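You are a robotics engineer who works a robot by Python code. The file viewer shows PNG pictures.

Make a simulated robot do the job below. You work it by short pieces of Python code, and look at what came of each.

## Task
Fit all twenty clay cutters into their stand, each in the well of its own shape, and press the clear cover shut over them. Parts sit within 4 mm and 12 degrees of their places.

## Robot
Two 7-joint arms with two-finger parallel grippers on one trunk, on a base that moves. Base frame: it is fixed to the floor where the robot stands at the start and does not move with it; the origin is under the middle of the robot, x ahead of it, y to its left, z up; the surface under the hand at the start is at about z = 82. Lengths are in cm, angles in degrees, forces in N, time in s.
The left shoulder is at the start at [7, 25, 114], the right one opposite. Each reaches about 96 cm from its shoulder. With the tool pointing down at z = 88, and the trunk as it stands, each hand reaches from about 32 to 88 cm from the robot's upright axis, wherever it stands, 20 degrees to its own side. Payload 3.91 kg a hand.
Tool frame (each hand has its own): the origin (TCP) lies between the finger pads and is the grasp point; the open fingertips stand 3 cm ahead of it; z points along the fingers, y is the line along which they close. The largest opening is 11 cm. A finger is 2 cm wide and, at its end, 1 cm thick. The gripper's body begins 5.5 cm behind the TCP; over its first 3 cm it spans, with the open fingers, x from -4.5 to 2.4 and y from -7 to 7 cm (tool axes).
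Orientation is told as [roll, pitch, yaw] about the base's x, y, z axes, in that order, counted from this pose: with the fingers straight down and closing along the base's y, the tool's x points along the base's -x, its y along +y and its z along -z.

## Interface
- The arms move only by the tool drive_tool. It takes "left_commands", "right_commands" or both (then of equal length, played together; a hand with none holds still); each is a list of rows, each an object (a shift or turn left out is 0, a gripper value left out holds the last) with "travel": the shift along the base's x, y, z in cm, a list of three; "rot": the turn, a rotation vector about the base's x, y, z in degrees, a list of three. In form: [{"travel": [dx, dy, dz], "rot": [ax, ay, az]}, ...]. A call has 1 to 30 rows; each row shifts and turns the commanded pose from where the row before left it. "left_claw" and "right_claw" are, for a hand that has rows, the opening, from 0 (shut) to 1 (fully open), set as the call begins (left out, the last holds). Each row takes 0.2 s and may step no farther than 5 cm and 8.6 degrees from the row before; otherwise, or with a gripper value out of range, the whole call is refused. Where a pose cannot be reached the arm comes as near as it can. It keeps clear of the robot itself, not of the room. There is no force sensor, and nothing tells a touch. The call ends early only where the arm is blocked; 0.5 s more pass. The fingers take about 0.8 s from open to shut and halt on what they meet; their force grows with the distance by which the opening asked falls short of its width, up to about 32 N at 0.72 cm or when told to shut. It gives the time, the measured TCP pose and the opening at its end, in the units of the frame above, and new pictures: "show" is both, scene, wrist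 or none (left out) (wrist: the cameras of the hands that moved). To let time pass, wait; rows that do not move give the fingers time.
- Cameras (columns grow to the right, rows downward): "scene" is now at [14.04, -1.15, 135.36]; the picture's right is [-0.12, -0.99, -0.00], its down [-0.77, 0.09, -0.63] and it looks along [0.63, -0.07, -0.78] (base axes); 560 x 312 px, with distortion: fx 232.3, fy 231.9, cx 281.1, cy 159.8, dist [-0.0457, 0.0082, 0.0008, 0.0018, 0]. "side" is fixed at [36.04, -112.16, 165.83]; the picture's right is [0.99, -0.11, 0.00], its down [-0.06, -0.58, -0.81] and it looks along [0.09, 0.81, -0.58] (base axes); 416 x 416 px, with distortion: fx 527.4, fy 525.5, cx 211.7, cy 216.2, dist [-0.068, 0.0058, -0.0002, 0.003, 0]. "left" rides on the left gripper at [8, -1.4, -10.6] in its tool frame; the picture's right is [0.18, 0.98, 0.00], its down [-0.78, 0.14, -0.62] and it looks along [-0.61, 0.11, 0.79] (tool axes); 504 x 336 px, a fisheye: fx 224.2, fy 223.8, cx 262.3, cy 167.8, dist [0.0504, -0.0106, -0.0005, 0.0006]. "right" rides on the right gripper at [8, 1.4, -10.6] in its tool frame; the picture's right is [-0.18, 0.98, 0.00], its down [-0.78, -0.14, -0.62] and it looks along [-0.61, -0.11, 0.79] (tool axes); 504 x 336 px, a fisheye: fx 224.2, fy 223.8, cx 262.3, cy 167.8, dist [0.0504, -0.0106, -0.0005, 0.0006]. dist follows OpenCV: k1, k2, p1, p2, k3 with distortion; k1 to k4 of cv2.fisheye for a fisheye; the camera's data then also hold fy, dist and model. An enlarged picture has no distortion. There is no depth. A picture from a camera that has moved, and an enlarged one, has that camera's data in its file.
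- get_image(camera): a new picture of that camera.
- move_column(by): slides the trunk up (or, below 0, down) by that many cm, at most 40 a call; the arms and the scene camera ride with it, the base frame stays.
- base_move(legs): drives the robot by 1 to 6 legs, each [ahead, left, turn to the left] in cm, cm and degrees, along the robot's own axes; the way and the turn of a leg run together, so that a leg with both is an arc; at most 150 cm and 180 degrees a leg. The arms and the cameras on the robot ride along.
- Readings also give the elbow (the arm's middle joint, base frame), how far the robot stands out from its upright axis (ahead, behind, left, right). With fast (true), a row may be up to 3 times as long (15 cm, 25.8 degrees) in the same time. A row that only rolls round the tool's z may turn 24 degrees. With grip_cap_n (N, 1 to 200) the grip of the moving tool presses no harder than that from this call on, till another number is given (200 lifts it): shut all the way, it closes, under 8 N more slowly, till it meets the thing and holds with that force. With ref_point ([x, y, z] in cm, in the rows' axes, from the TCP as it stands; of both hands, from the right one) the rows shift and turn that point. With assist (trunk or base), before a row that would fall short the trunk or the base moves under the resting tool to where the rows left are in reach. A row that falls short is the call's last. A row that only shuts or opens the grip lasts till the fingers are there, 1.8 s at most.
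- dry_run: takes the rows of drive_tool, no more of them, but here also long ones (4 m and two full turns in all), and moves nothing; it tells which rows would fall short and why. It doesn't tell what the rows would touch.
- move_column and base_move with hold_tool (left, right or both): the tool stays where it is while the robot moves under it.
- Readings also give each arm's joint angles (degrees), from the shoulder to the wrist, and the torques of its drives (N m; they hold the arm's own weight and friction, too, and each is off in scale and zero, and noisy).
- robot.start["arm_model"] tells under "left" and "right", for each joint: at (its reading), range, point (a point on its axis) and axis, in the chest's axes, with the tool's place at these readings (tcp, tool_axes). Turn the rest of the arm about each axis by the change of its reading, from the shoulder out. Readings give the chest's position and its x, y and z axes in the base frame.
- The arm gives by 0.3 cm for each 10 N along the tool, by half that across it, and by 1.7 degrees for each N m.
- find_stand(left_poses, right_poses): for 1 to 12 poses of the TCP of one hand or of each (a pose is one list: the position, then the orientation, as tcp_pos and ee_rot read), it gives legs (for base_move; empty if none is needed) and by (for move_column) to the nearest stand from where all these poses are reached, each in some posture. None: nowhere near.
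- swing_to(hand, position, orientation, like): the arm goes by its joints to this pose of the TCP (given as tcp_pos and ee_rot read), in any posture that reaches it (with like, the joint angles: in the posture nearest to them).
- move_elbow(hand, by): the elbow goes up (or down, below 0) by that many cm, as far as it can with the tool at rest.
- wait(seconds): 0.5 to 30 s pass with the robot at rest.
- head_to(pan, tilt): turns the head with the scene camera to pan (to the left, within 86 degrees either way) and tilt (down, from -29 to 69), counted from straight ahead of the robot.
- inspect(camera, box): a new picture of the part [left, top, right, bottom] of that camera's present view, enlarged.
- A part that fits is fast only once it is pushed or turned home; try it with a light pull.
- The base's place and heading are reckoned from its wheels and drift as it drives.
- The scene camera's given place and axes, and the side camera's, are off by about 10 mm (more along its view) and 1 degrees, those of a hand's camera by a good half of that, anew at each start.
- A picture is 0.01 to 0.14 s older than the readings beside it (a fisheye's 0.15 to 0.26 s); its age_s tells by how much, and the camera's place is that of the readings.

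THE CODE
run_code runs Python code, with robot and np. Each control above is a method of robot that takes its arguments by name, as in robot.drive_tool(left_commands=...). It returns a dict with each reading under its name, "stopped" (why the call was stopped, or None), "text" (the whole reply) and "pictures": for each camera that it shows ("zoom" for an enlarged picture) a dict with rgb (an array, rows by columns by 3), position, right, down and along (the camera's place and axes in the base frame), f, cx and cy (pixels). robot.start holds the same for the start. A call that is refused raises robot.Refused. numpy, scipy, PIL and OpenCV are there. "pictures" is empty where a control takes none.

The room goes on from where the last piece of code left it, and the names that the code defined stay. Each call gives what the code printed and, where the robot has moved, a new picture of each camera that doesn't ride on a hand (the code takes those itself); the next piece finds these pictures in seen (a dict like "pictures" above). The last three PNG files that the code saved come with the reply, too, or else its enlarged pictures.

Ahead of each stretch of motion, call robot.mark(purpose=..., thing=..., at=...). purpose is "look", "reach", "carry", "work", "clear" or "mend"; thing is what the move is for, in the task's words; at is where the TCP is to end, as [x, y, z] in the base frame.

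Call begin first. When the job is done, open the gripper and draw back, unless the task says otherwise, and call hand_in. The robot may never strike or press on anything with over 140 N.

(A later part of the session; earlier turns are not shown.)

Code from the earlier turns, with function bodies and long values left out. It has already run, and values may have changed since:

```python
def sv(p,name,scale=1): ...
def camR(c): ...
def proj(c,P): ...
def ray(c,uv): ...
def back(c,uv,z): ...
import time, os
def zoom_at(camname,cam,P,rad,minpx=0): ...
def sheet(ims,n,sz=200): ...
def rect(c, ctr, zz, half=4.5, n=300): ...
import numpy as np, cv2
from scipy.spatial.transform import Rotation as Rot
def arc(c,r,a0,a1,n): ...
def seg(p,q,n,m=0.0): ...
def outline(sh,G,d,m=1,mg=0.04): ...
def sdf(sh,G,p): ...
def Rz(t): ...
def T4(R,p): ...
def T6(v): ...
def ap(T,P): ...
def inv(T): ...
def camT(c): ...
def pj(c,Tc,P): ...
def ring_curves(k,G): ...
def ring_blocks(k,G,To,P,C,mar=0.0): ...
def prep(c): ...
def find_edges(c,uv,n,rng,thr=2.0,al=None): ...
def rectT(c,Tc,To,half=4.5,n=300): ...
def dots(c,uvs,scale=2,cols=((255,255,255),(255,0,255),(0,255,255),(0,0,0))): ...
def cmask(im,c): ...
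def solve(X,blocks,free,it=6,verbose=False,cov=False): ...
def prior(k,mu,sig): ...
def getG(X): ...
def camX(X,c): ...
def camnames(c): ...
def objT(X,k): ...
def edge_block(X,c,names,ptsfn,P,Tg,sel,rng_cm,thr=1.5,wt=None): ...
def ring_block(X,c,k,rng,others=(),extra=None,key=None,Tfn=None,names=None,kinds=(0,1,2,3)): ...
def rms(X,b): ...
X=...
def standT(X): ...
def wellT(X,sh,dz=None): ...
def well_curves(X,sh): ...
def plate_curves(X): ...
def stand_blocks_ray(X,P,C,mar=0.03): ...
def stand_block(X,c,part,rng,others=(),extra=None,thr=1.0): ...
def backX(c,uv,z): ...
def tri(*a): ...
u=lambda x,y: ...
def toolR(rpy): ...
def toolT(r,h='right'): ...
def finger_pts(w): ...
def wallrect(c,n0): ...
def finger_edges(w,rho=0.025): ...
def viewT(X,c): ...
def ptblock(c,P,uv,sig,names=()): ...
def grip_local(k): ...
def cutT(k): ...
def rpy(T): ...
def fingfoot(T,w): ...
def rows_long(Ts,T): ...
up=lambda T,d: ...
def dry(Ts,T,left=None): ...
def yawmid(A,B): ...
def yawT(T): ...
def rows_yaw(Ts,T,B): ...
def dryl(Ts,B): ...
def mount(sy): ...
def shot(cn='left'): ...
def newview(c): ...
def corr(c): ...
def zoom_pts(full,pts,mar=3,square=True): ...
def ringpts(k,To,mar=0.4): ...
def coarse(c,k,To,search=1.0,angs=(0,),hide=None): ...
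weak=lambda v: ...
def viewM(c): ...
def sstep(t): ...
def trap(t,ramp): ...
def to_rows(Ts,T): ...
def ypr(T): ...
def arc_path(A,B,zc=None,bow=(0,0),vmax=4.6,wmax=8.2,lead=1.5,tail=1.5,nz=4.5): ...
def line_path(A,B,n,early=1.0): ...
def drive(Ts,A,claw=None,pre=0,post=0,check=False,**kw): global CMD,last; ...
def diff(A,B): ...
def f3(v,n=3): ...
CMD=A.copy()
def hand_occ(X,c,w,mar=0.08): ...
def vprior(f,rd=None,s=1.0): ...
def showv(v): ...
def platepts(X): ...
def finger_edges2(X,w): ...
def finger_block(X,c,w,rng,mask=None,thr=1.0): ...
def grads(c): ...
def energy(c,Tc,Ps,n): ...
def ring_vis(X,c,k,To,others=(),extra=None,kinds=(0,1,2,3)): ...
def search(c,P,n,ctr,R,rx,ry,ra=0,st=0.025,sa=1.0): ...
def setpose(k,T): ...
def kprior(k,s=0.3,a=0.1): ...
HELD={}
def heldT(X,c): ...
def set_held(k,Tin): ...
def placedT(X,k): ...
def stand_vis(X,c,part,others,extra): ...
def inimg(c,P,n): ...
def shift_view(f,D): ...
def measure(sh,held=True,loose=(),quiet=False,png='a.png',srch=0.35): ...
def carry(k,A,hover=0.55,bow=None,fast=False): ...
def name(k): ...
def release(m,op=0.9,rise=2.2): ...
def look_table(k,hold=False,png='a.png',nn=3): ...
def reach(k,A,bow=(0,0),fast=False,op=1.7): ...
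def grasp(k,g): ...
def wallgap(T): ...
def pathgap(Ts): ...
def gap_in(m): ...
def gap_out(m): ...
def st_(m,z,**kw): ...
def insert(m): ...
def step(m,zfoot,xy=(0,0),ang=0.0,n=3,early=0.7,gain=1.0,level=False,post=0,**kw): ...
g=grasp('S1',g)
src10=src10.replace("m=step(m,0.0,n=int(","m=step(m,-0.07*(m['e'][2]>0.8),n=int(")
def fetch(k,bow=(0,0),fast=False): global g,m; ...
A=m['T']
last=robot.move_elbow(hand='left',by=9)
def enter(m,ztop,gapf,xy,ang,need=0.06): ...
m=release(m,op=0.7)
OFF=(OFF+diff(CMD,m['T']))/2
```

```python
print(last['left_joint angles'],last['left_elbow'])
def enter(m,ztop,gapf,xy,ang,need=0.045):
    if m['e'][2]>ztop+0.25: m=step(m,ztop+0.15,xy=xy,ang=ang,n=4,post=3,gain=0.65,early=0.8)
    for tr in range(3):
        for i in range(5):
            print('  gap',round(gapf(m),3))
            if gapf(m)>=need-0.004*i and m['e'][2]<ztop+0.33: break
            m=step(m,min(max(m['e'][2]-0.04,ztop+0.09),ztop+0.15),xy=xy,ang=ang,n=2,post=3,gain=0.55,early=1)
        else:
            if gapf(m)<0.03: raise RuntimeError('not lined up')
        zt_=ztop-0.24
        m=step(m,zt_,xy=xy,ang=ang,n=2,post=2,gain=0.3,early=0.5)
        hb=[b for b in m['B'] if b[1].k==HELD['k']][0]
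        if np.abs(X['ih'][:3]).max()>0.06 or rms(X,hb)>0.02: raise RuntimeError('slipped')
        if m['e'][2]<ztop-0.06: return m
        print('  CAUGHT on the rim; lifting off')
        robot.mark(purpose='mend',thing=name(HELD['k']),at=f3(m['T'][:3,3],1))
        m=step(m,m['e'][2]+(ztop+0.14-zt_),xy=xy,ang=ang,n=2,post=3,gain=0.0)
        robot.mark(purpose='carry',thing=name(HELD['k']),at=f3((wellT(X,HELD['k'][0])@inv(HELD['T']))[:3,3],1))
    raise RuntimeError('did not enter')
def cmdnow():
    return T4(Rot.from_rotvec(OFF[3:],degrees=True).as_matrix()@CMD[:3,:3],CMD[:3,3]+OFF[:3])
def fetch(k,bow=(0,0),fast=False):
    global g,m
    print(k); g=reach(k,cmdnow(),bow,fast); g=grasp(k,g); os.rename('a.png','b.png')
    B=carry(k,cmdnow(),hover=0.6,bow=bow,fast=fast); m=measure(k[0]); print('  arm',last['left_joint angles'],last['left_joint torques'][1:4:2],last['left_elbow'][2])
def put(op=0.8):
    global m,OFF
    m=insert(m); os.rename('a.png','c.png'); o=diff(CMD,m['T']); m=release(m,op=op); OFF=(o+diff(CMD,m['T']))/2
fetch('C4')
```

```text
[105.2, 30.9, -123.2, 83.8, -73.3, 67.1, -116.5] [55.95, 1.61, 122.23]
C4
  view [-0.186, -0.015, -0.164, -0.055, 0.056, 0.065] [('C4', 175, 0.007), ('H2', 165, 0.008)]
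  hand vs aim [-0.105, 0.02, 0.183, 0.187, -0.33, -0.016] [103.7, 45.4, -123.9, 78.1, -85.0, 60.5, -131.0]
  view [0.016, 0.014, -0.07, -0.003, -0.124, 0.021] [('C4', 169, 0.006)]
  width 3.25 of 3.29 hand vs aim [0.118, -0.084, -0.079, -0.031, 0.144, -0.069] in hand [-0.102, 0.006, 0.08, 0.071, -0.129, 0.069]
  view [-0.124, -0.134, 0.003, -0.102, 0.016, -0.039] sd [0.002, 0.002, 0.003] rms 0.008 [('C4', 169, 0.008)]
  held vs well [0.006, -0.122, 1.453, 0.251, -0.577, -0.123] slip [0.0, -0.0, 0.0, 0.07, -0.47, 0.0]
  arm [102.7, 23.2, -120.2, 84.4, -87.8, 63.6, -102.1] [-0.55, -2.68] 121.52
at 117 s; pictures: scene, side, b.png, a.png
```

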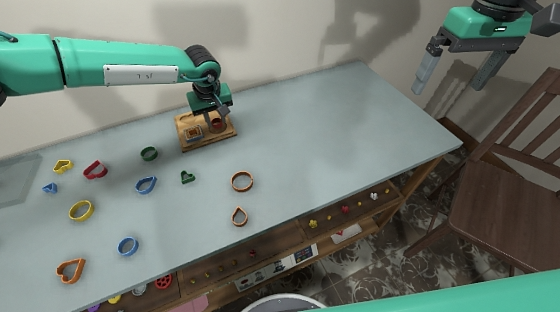

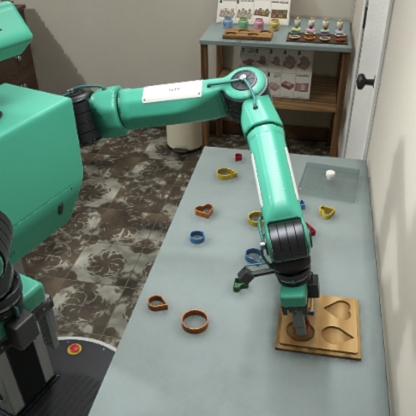

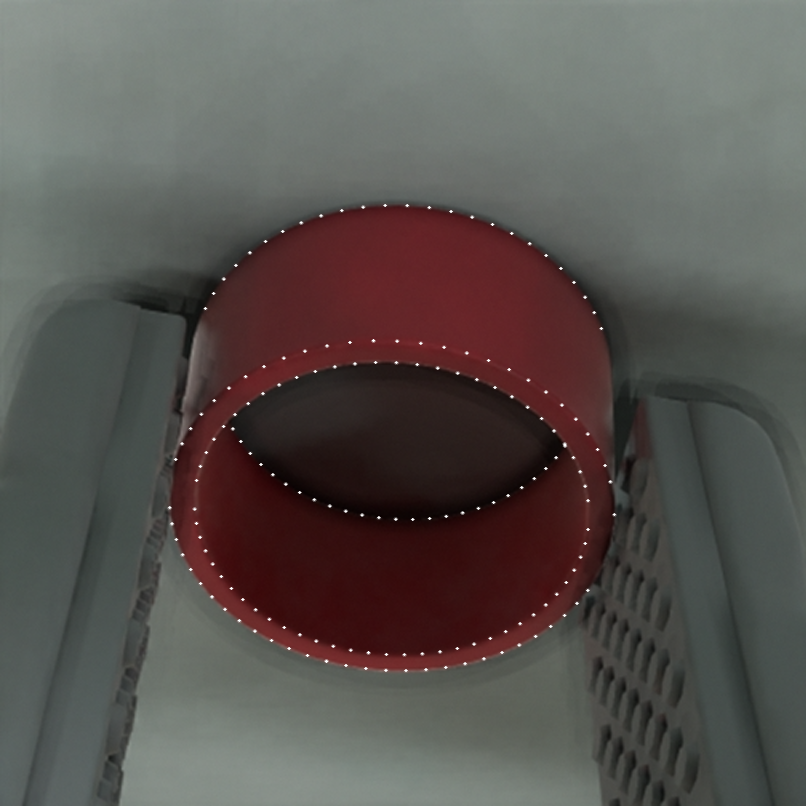

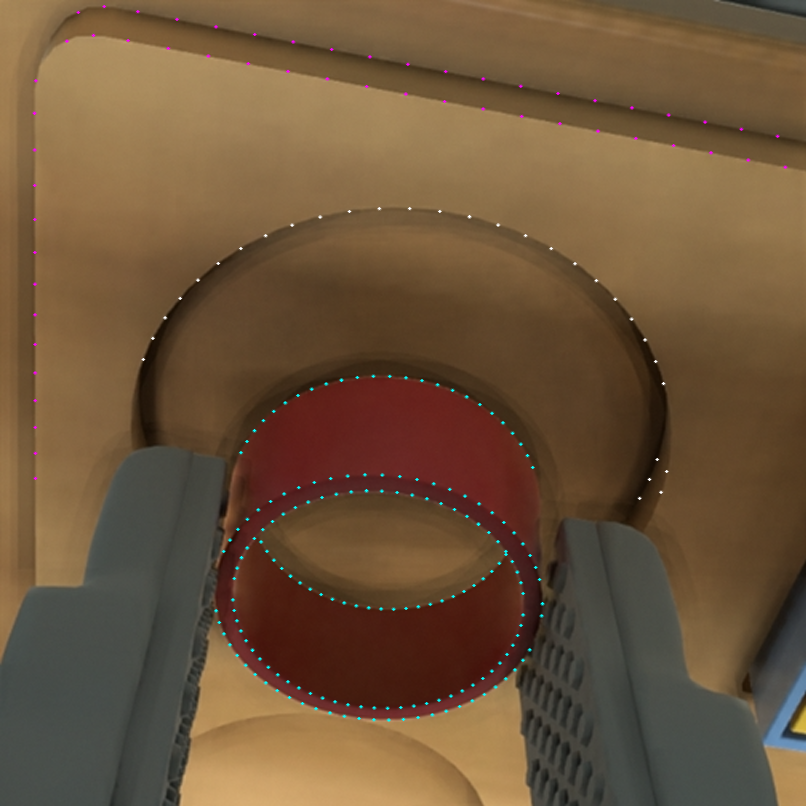

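```python
put(); os.rename('a.png','d.png'); fetch('C3')
```

```text
e [-0.0, 0.03, 0.01, -0.05, -0.04, -0.15] rms 0.01 asked [-0.0, 0.1, -1.52, 0.0] miss [-0.02, 0.06, 0.08, -0.03]
  view [-0.119, 0.0, -0.209, -0.064, 0.226, 0.043] sd [0.002, 0.003, 0.004] rms 0.007 [('C4', 174, 0.007)]
  nest {'C4': [0.0, 0.03, 0.0]}
C3
  view [-0.006, 0.043, -0.008, 0.039, 0.165, 0.041] [('C3', 174, 0.006), ('H1', 176, 0.008), ('D0', 172, 0.024), ('D4', 68, 0.008)]
  hand vs aim [0.092, -0.027, 0.167, 0.179, 0.063, -0.003] [107.4, 78.3, -124.1, 142.0, -101.6, 76.9, -98.3]
  view [-0.018, -0.156, -0.121, -0.087, 0.181, -0.038] [('C3', 171, 0.005), ('H1', 176, 0.007), ('D0', 130, 0.014)]
  width 3.86 of 3.89 hand vs aim [0.026, -0.02, -0.125, -0.041, -0.059, -0.06] in hand [-0.044, 0.006, 0.125, 0.022, 0.068, 0.06]
  view [-0.108, -0.072, -0.095, -0.064, 0.272, 0.035] sd [0.003, 0.003, 0.004] rms 0.009 [('C4', 114, 0.012), ('C3', 169, 0.007)]
  held vs well [0.109, -0.295, 2.222, -0.048, 0.218, 0.016] slip [-0.0, -0.0, 0.0, -0.07, 0.06, 0.0]
  nest {'C4': [-0.0, 0.03, 0.0]}
  arm [94.4, 23.9, -106.9, 74.7, -82.2, 76.4, -113.1] [1.56, -2.19] 116.35
at 131 s; pictures: scene, side, d.png, b.png, a.png
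```

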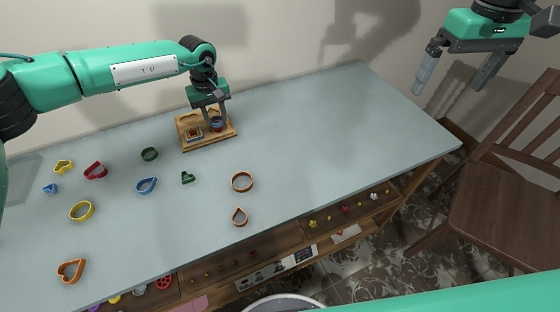

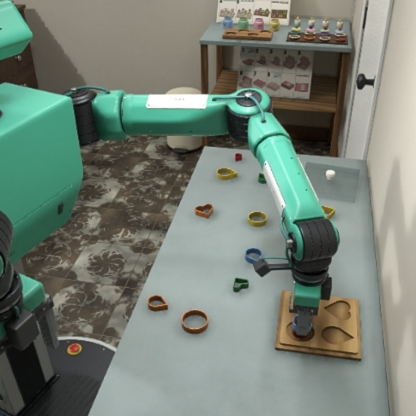

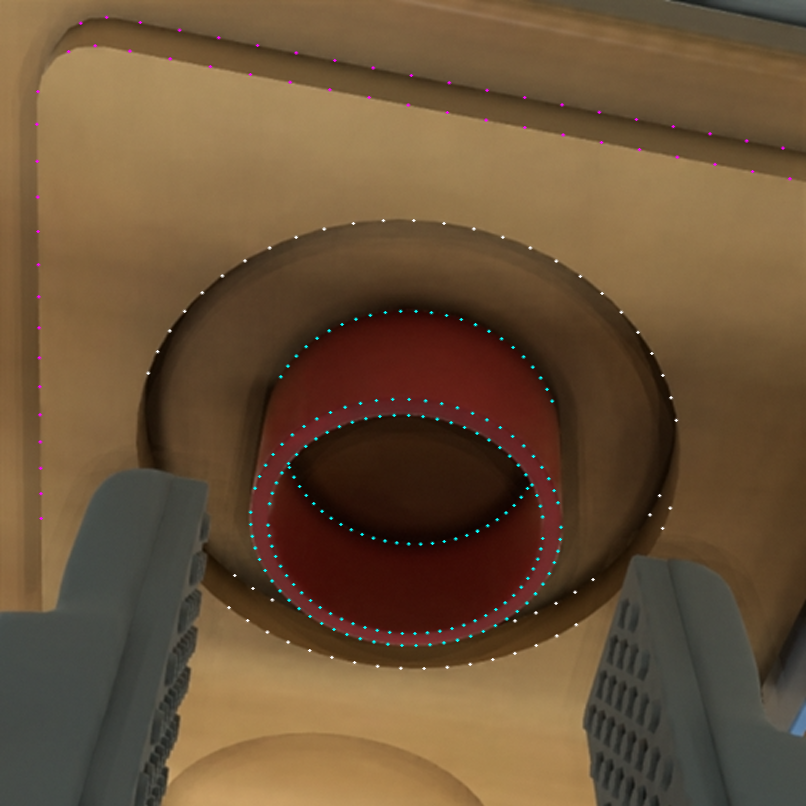

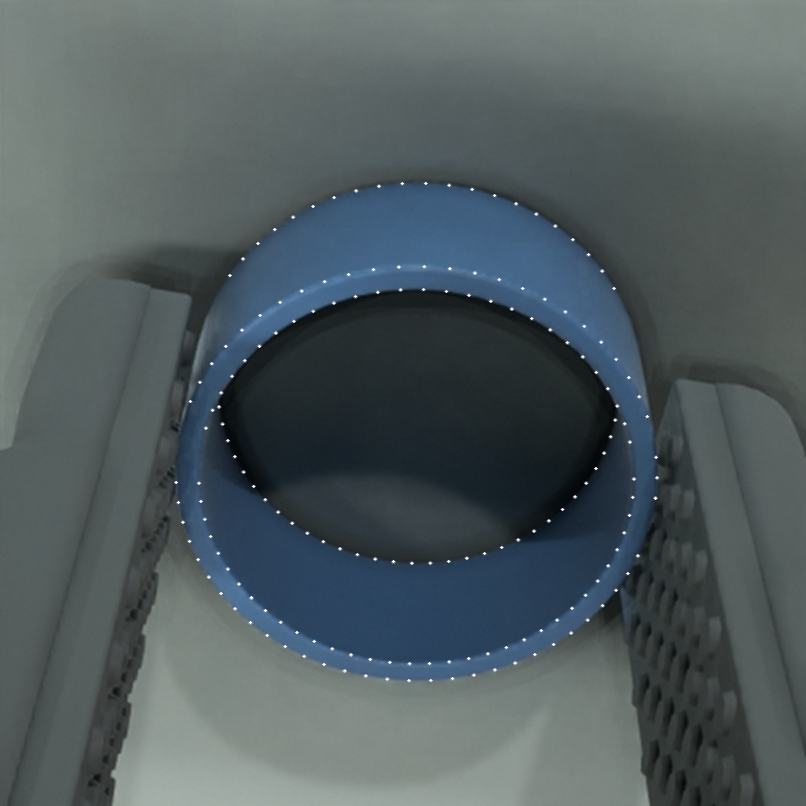

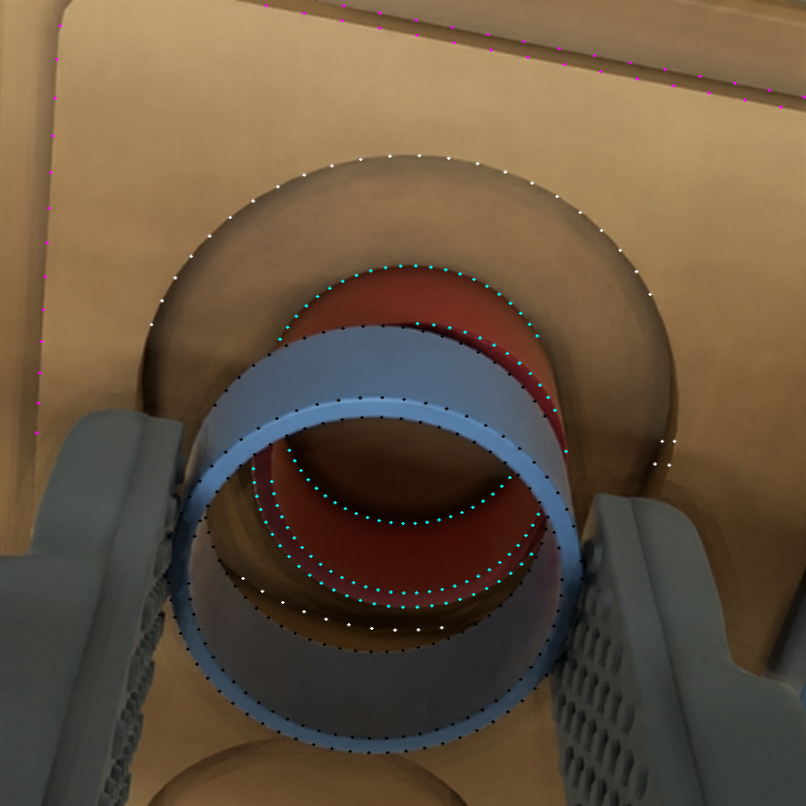

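```python
def grasp(k,g):
    Tg,w=grip_local(k); Tp=cutT(k)@Tg; A=g['T'].copy(); A[:3,3]=0.6*A[:3,3]+0.4*cmdnow()[:3,3]
    drive(line_path(A,Tp,4,0.75),A)
    drive([],None,claw=0,pre=1,grip_cap_n=10)
    g=look_table(k,hold=True); set_held(k,inv(g['T'])@cutT(k))
    print('  width',last['left_grip_width'],'of',round(w,2),'hand vs aim',f3(diff(Tp,g['T']),2),'in hand',f3(diff(np.eye(4),Tg@HELD['T']),2))
    assert abs(last['left_grip_width']-w)<0.25
    return g
TIP=0.8
put(); os.rename('a.png','d.png'); fetch('C2'); os.remove('b.png')
```

```text
e [-0.04, 0.04, 1.66, 0.0, 0.01, 0.01] rms 0.008 asked [-0.07, 0.2, -0.51, 0.0] miss [-0.08, 0.12, -0.05, -0.01]
  gap 0.083
  e [0.06, 0.14, 1.27, -0.1, 0.04, 0.05] rms 0.009 asked [0.01, -0.01, -0.34, 0.0] miss [0.08, 0.12, -0.06, 0.05]
  e [-0.04, 0.06, 0.04, -0.06, -0.09, 0.03] rms 0.009 asked [-0.05, -0.12, -1.34, 0.0] miss [-0.06, 0.04, 0.11, -0.02]
  view [-0.113, 0.052, -0.153, -0.079, 0.142, 0.088] sd [0.003, 0.003, 0.004] rms 0.008 [('C4', 152, 0.008), ('C3', 144, 0.011)]
  nest {'C4': [-0.02, 0.05, 0.0], 'C3': [-0.04, 0.08, 0.0]}
C2
  view [-0.104, -0.127, -0.258, -0.069, -0.049, 0.026] [('C2', 175, 0.011), ('H0', 173, 0.011), ('H4', 150, 0.008)]
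  hand vs aim [-0.051, -0.017, -0.108, 0.13, -0.051, -0.069] [97.3, 51.9, -111.0, 93.8, -86.6, 74.5, -121.8]
  view [-0.031, -0.198, -0.238, 0.03, -0.084, -0.022] [('C2', 172, 0.009), ('H0', 171, 0.015), ('H2', 160, 0.01), ('H4', 150, 0.009)]
  width 4.46 of 4.48 hand vs aim [0.07, -0.12, 0.14, 0.09, -0.12, -0.08] in hand [-0.11, 0.0, -0.14, -0.12, 0.09, 0.08]
  view [-0.103, 0.044, -0.093, -0.134, 0.265, 0.017] sd [0.003, 0.003, 0.004] rms 0.009 [('C4', 105, 0.009), ('C3', 88, 0.016), ('C2', 173, 0.008)]
  held vs well [-0.062, -0.045, 2.21, -0.128, -0.061, -0.023] slip [0.01, -0.01, -0.0, -0.1, -0.02, 0.0]
  nest {'C4': [-0.02, 0.05, 0.0], 'C3': [-0.04, 0.08, 0.0]}
  arm [95.6, 24.2, -107.9, 75.4, -81.4, 76.2, -112.9] [0.8, -2.35] 116.81
at 146 s; pictures: scene, side, c.png, d.png, a.png
```

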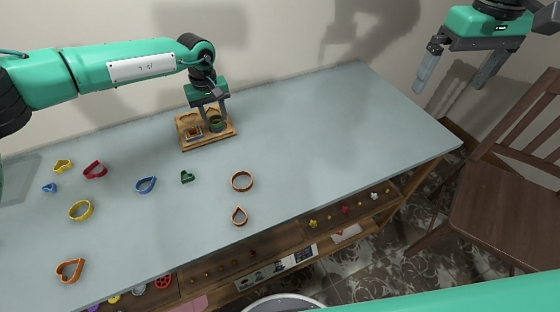

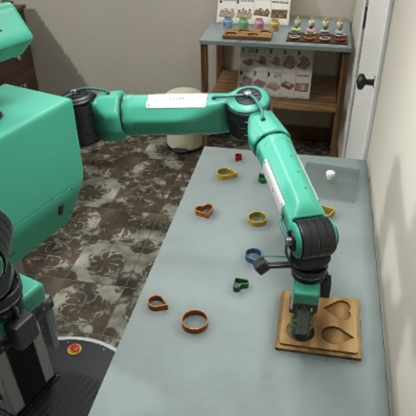

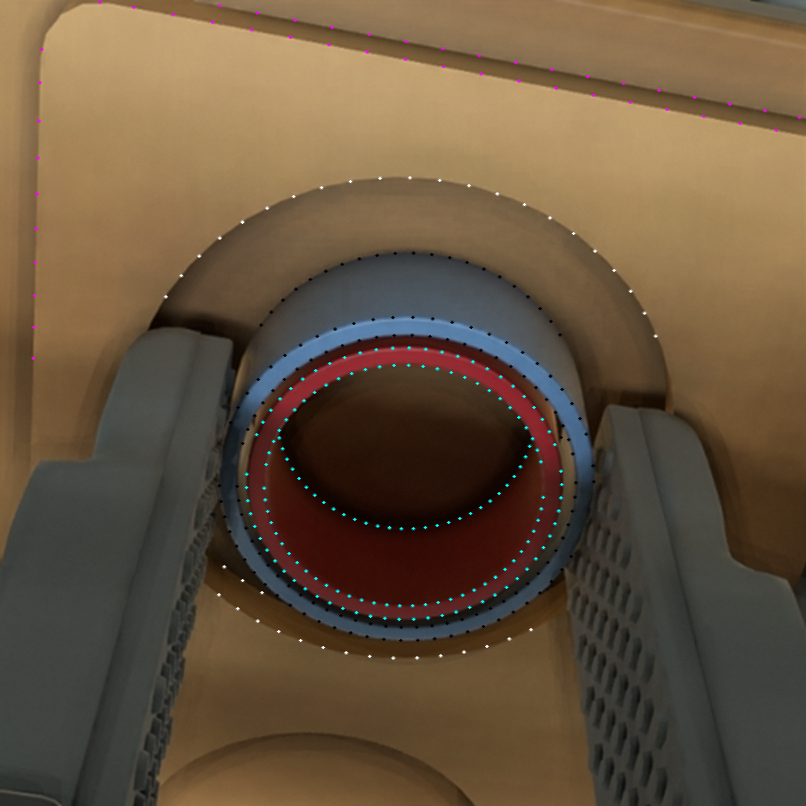

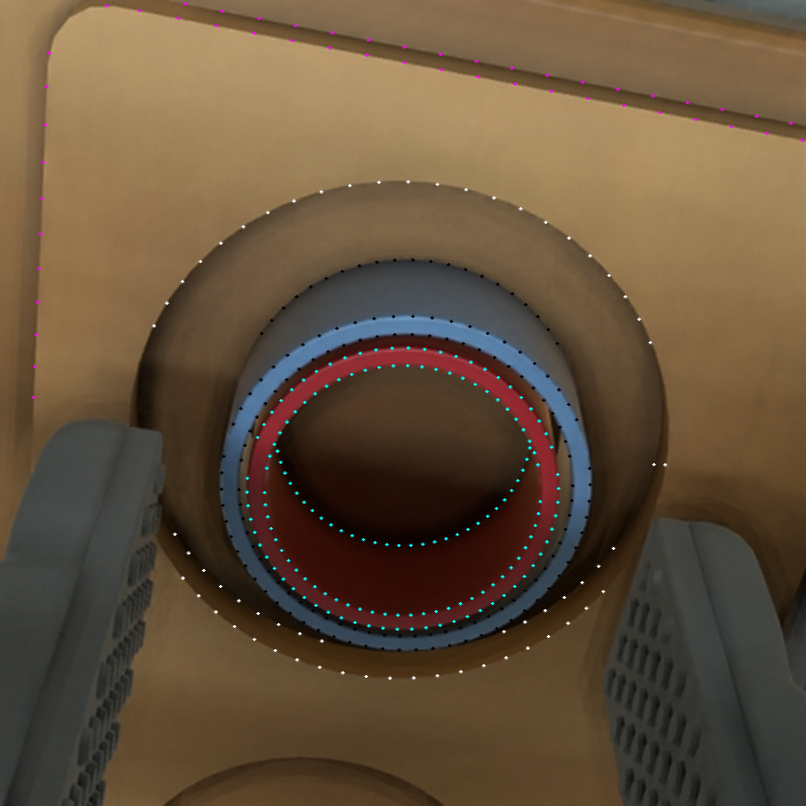

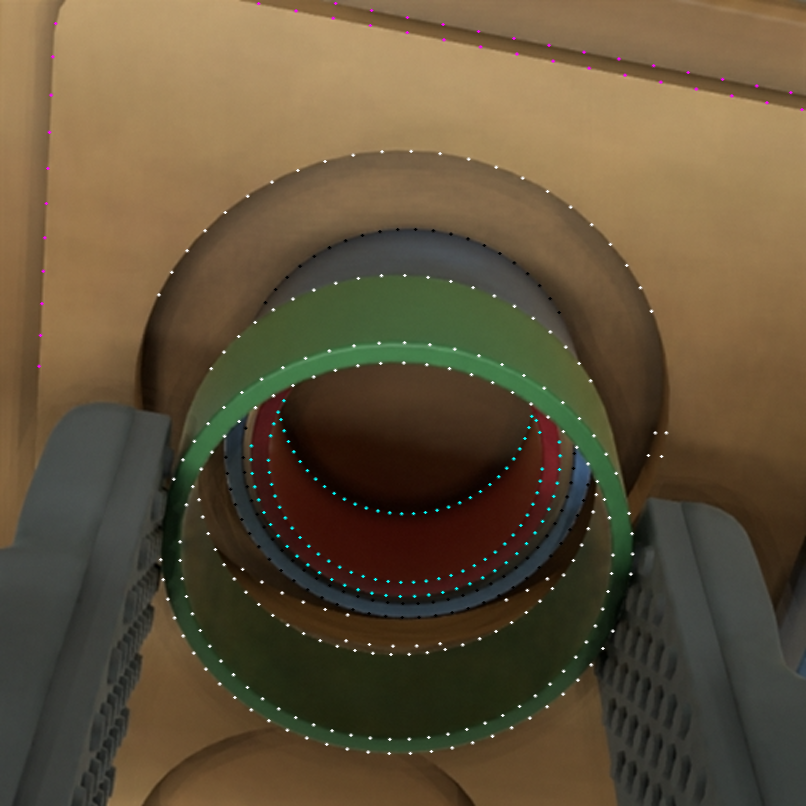

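```python
def rm(*n):
    for a in n:
        if os.path.exists(a): os.remove(a)
rm('c.png','d.png')
put(); os.rename('a.png','d.png'); fetch('C1'); rm('b.png','c.png')
```

```text
e [-0.0, 0.04, 1.6, -0.06, 0.7, 0.02] rms 0.016 asked [0.02, 0.07, -0.49, 0.0] miss [0.06, 0.01, -0.11, 0.04]
  gap 0.053
  e [-0.01, 0.03, 1.29, 0.05, 0.24, -0.01] rms 0.028 asked [-0.01, 0.01, -0.28, 0.0] miss [0.01, -0.02, -0.04, -0.03]
Traceback (most recent call last):
  File "code55", line 6, in <module>
    put(); os.rename('a.png','d.png'); fetch('C1'); rm('b.png','c.png')
    ~~~^^
  File "code52", line 30, in put
    m=insert(m); os.rename('a.png','c.png'); o=diff(CMD,m['T']); m=release(m,op=op); OFF=(o+diff(CMD,m['T']))/2
  File "code52", line 15, in enter
    if np.abs(X['ih'][:3]).max()>0.06 or rms(X,hb)>0.02: raise RuntimeError('slipped')
                                                         ^^^^^^^^^^^^^^^^^^^^^^^^^^^^^
RuntimeError: slipped
at 148 s; pictures: scene, side, a.png
```

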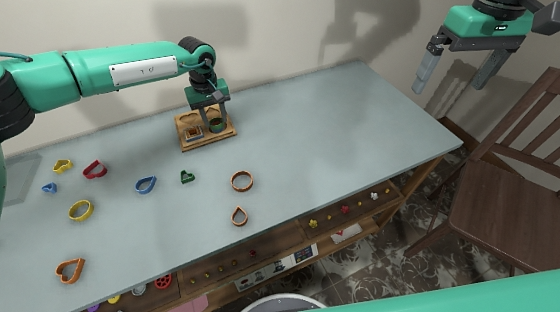

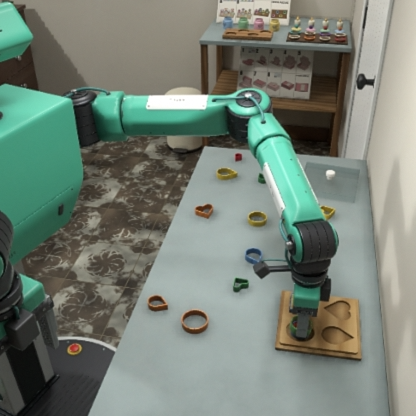

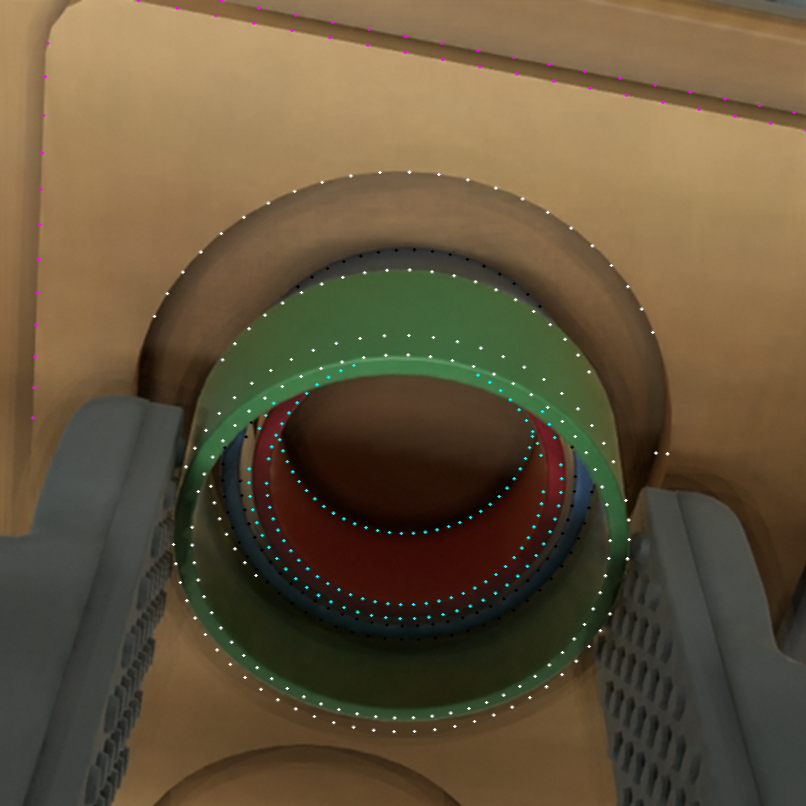

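```python
def refit_tilt(m,rng=(-20,20)):
    k=HELD['k']; c=m['Z'][k[0]]; W=last['left_grip_width']+0.06; oc=hand_occ(X,c,W,0.03); Tt=viewT(X,c); best=[]
    piv=np.array([0,0,2.6]); piv[0]=ap(HELD['T'],np.array([[*((inv(HELD['T'])@np.r_[piv,1])[:2] if k[0] in 'H' else (0,0)),1.2]]))[0,0] if k[0]!='S' else 0
    for a in np.arange(rng[0],rng[1]+.1,1.0):
        R=Rot.from_rotvec([0,np.radians(a),0]).as_matrix(); Tin=T4(R,piv-R@piv)@HELD['T']
        P,n=ring_vis(X,c,k,Tt@Tin,extra=oc); D=np.array([[x,0,z_] for x in np.arange(-.15,.16,.03) for z_ in np.arange(-.12,.13,.06)])
        e=energy(c,camX(X,c),P[None]+(D@Tt[:3,:3].T)[:,None],n); best.append((e.max(),a,D[e.argmax()],Tin))
    e,a,d,Tin=max(best,key=lambda b:b[0]); print('tilt',a,d,round(e,2)); Tin[:3,3]+=d; return Tin
T_grip=HELD['T'].copy(); Tin=refit_tilt(m); set_held('C2',Tin); HELD['firm']=0
m=measure('C',loose=['C4','C3']); m=measure('C',loose=['C4','C3']); print(f3(diff(T_grip,HELD['T']@T6(X['ih']))))
fs=shot('side'); cs=zoom_pts(fs,ringpts('C0',wellT(X,'C'),2.5)); sv(cs,'b.png',2)
fs=shot('scene'); cs=zoom_pts(fs,ringpts('C0',wellT(X,'C'),2.5)); sv(cs,'c.png',2)
print(last['left_joint torques'])
```

```text
tilt 7.0 [ 0.    0.   -0.06] 2.78
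  view [-0.12, 0.096, -0.115, 0.014, 0.196, 0.04] sd [0.003, 0.003, 0.004] rms 0.007 [('C4', 110, 0.011), ('C3', 83, 0.011), ('C2', 145, 0.005)]
  held vs well [-0.145, 0.026, 1.336, -0.061, 7.034, 0.023] slip [0.01, 0.0, -0.02, -0.17, 0.01, 0.0]
  nest {'C4': [-0.04, 0.09, 0.0], 'C3': [-0.08, 0.07, 0.0]}
  view [-0.12, 0.096, -0.116, 0.015, 0.191, 0.04] sd [0.003, 0.003, 0.004] rms 0.007 [('C4', 110, 0.011), ('C3', 83, 0.011), ('C2', 146, 0.005)]
  held vs well [-0.144, 0.025, 1.334, -0.119, 7.01, 0.027] slip [0.01, -0.0, -0.02, -0.23, -0.01, 0.0]
  nest {'C4': [-0.04, 0.09, 0.0], 'C3': [-0.08, 0.07, 0.0]}
[0.155, -0.001, -0.049, 0.233, 6.99, -0.015]
[31.97, 1.44, 11.65, -1.77, 0.22, -0.09, -0.01]
at 148 s; pictures: a.png, b.png, c.png
```

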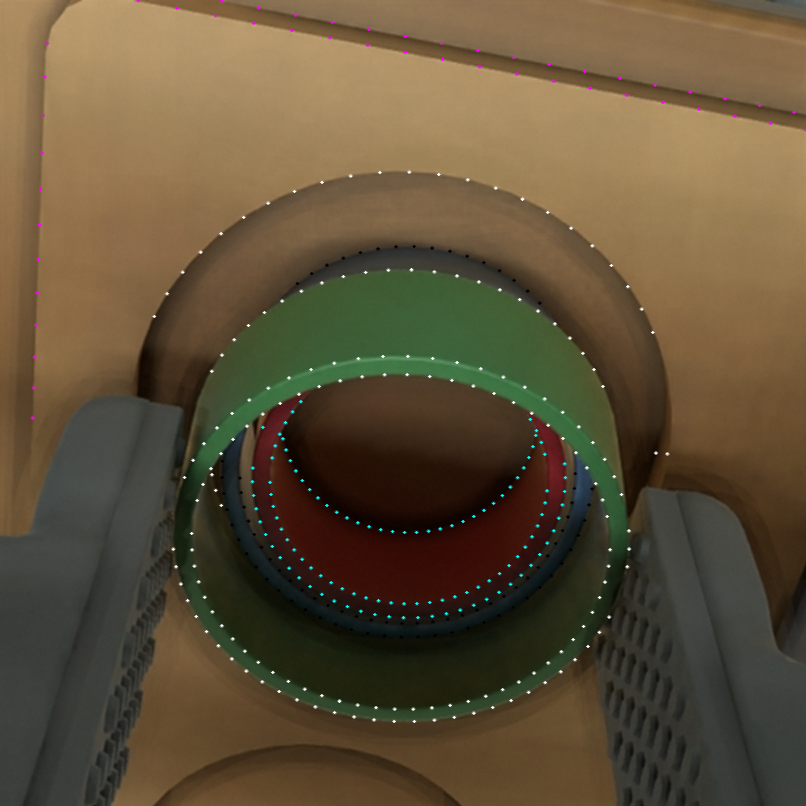

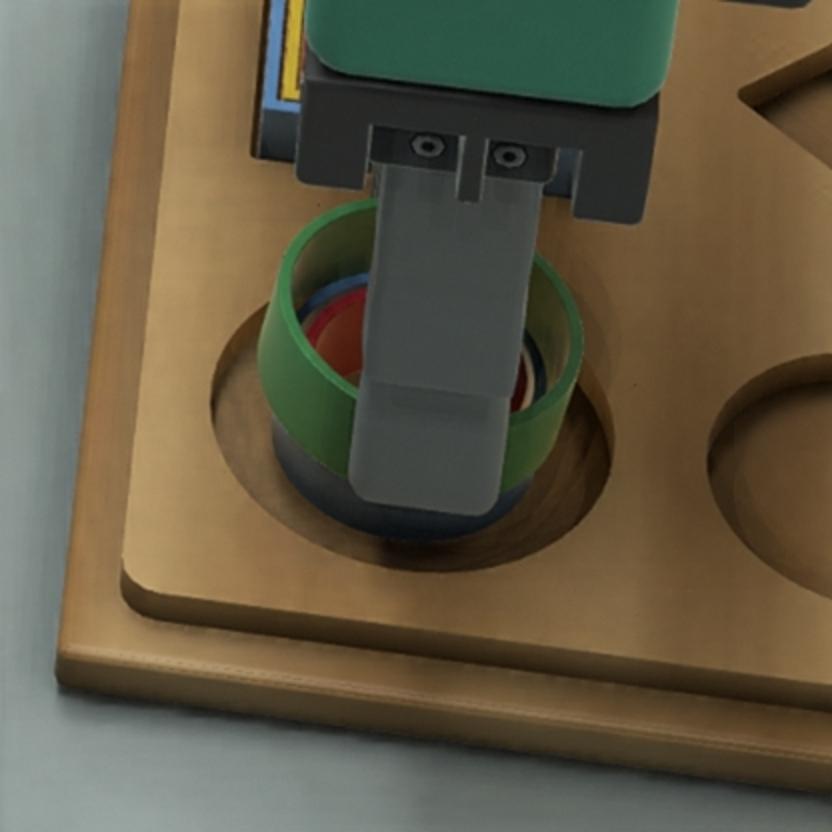

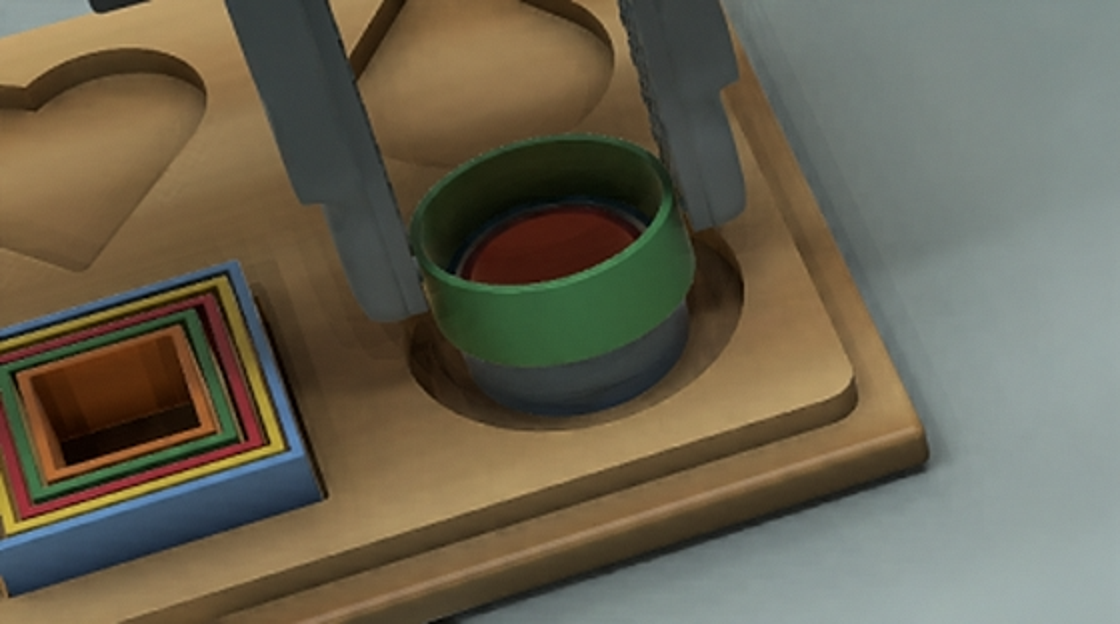

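```python
rm('b.png','c.png'); set_held('C2',HELD['T']@T6(X['ih'])); HELD['firm']=1
robot.mark(purpose='mend',thing=name('C2'),at=f3(up(m['T'],-0.3)[:3,3],1))
m=step(m,1.05,xy=(-0.11,0.06),n=4,post=2,gain=1.0,early=1,level=True)
print(f3(X['ih'])); Tin=refit_tilt(m,(-10,10))
```

```text
e [-0.07, 0.11, 1.12, 0.09, 0.1, 0.06] rms 0.02 asked [0.03, 0.04, -0.28, -0.0] miss [0.04, 0.06, 0.07, 0.04]
[-0.007, -0.007, -0.0, -0.001, 0.004, -0.0]
tilt 0.0 [-0.03  0.    0.06] 2.92
at 150 s; pictures: scene, side, a.png
```

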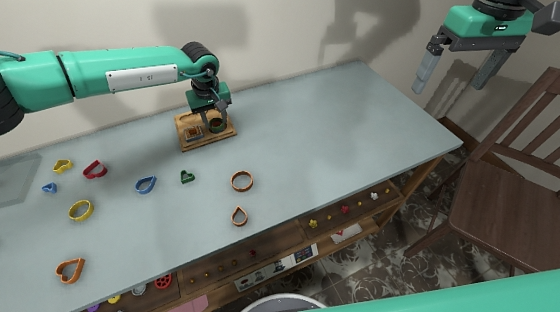

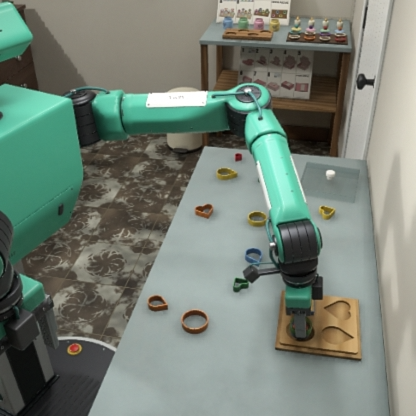

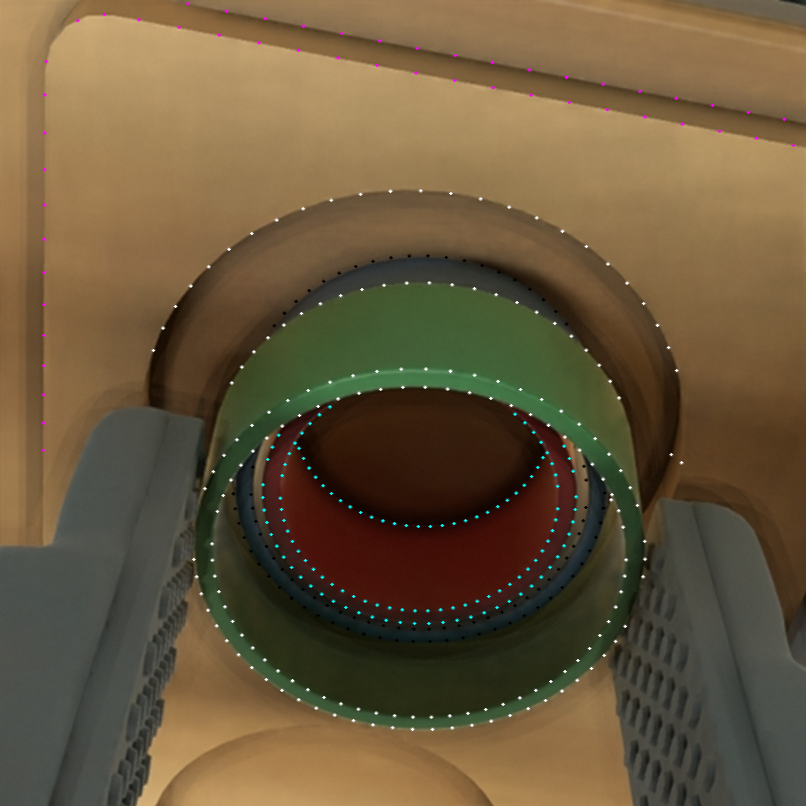

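```python
robot.mark(purpose='carry',thing=name('C2'),at=f3(up(m['T'],-1.1)[:3,3],1))
m=step(m,-0.03,xy=(-0.01,0.01),n=4,post=2,gain=0.8)
if np.abs(m['e'][:2]).max()>0.065 or m['e'][2]>0.11: m=step(m,0.0,n=1,post=2,gain=0.7)
o=diff(CMD,m['T']); m=release(m,op=0.8); OFF=(o+diff(CMD,m['T']))/2
```

```text
e [0.01, 0.02, 0.05, 0.21, -0.02, 0.1] rms 0.016 asked [0.05, -0.08, -1.16, 0.0] miss [0.03, -0.01, 0.08, 0.04]
  view [-0.015, 0.037, -0.242, 0.004, 0.155, 0.009] sd [0.002, 0.003, 0.004] rms 0.008 [('C4', 151, 0.005), ('C3', 122, 0.007), ('C2', 147, 0.01)]
  nest {'C4': [-0.05, 0.09, 0.0], 'C3': [-0.03, 0.09, 0.0], 'C2': [0.03, 0.02, 0.0]}
at 153 s; pictures: scene, side, a.png
```

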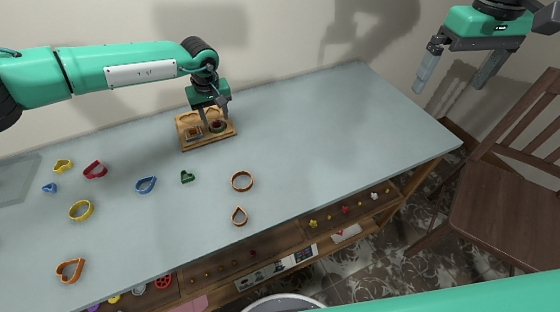

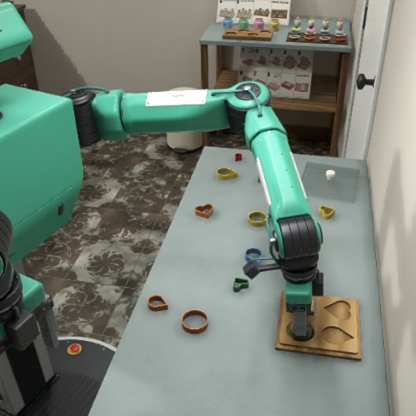

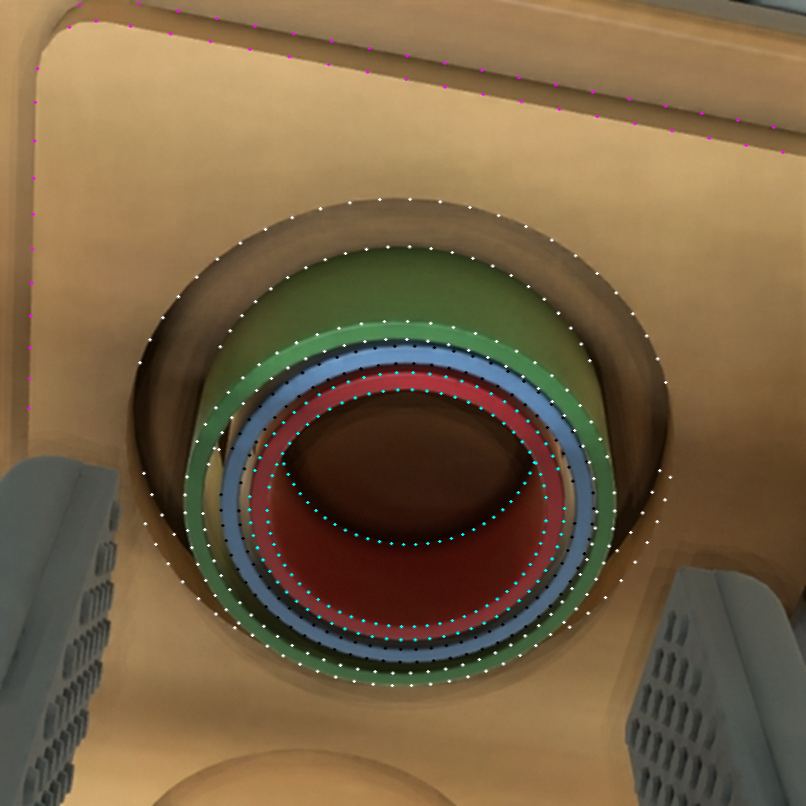

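```python
def slipped(m):
    hb=[b for b in m['B'] if b[1].k==HELD['k']][0]
    return np.abs(X['ih'][:3]).max()>0.06 or rms(X,hb)>0.017 or np.degrees(np.abs(X['ih'][3:5])).max()>1.0
def enter(m,ztop,gapf,xy,ang,need=0.055):
    ztop+=0.02
    if m['e'][2]>ztop+0.3: m=step(m,ztop+0.2,xy=xy,ang=ang,n=4,post=3,gain=0.7,early=0.8)
    for tr in range(3):
        for i in range(5):
            print('  gap',round(gapf(m),3))
            if gapf(m)>=need-0.004*i and m['e'][2]<ztop+0.36: break
            m=step(m,min(max(m['e'][2]-0.04,ztop+0.12),ztop+0.18),xy=xy,ang=ang,n=2,post=3,gain=0.55,early=1)
        else:
            if gapf(m)<0.03: raise RuntimeError('not lined up')
        zt_=ztop-0.24
        m=step(m,zt_,xy=xy,ang=ang,n=2,post=2,gain=0.3,early=0.5)
        if slipped(m): raise RuntimeError('slipped')
        if m['e'][2]<ztop-0.08: return m
        print('  CAUGHT on the rim; lifting off')
        robot.mark(purpose='mend',thing=name(HELD['k']),at=f3(m['T'][:3,3],1))
        m=step(m,m['e'][2]+(ztop+0.16-zt_),xy=xy,ang=ang,n=2,post=3,gain=0.0)
        robot.mark(purpose='carry',thing=name(HELD['k']),at=f3((wellT(X,HELD['k'][0])@inv(HELD['T']))[:3,3],1))
    raise RuntimeError('did not enter')
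src10=src10.replace("xy=p[:2]-np.clip(p[:2],-0.015,0.015)","xy=p[:2]*1.0")
exec(src10[src10.index('def insert'):])
fetch('C1'); rm('b.png'); os.rename('a.png','b.png'); put()
```

```text
C1
  view [-0.203, 0.025, -0.106, -0.038, 0.03, 0.033] [('C1', 175, 0.005), ('D1', 179, 0.006), ('D3', 172, 0.005)]
  hand vs aim [-0.025, 0.169, 0.088, -0.176, -0.027, 0.122] [103.8, 84.7, -115.9, 116.5, -94.4, 78.2, -130.2]
  view [-0.156, -0.067, -0.111, 0.007, -0.029, 0.019] [('C1', 170, 0.003), ('D1', 178, 0.004), ('D3', 162, 0.006)]
  width 5.05 of 5.08 hand vs aim [-0.04, -0.15, -0.0, -0.13, 0.24, -0.28] in hand [0.01, 0.01, 0.0, 0.19, -0.2, 0.28]
  view [-0.148, -0.105, -0.06, 0.138, 0.102, 0.015] sd [0.003, 0.003, 0.004] rms 0.008 [('C4', 121, 0.009), ('C3', 78, 0.014), ('C2', 90, 0.019), ('C1', 169, 0.006)]
  held vs well [0.015, -0.043, 2.095, -0.003, 0.042, 0.016] slip [0.01, -0.0, 0.0, -0.04, -0.12, 0.0]
  nest {'C4': [-0.05, 0.09, 0.0], 'C3': [-0.03, 0.1, 0.0], 'C2': [0.03, 0.03, 0.0]}
  arm [95.6, 24.2, -109.0, 75.2, -80.5, 75.0, -113.6] [1.05, -3.05] 116.93
  e [0.02, -0.01, 1.87, -0.1, 0.19, 0.0] rms 0.016 asked [0.01, 0.05, -0.31, 0.0] miss [0.0, -0.02, 0.08, -0.01]
  gap 0.076
  e [0.07, 0.07, 1.27, -0.15, 0.16, -0.01] rms 0.014 asked [0.0, 0.01, -0.52, 0.0] miss [0.05, 0.07, -0.08, -0.02]
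  e [0.0, 0.09, 0.02, -0.07, 0.06, 0.05] rms 0.017 asked [-0.06, -0.05, -1.34, 0.0] miss [-0.02, 0.08, 0.09, 0.06]
  e [0.05, 0.06, 0.01, -0.01, -0.01, 0.06] rms 0.011 asked [-0.0, -0.07, -0.02, 0.0] miss [0.04, 0.03, 0.01, 0.01]
  view [-0.069, -0.027, -0.083, 0.05, 0.205, 0.092] sd [0.003, 0.003, 0.004] rms 0.008 [('C4', 152, 0.008), ('C3', 122, 0.006), ('C2', 123, 0.01), ('C1', 142, 0.012)]
  nest {'C4': [-0.05, 0.09, 0.0], 'C3': [-0.03, 0.09, 0.0], 'C2': [0.03, 0.07, 0.0], 'C1': [0.08, 0.03, -0.0]}
at 171 s; pictures: scene, side, b.png, c.png, a.png
```

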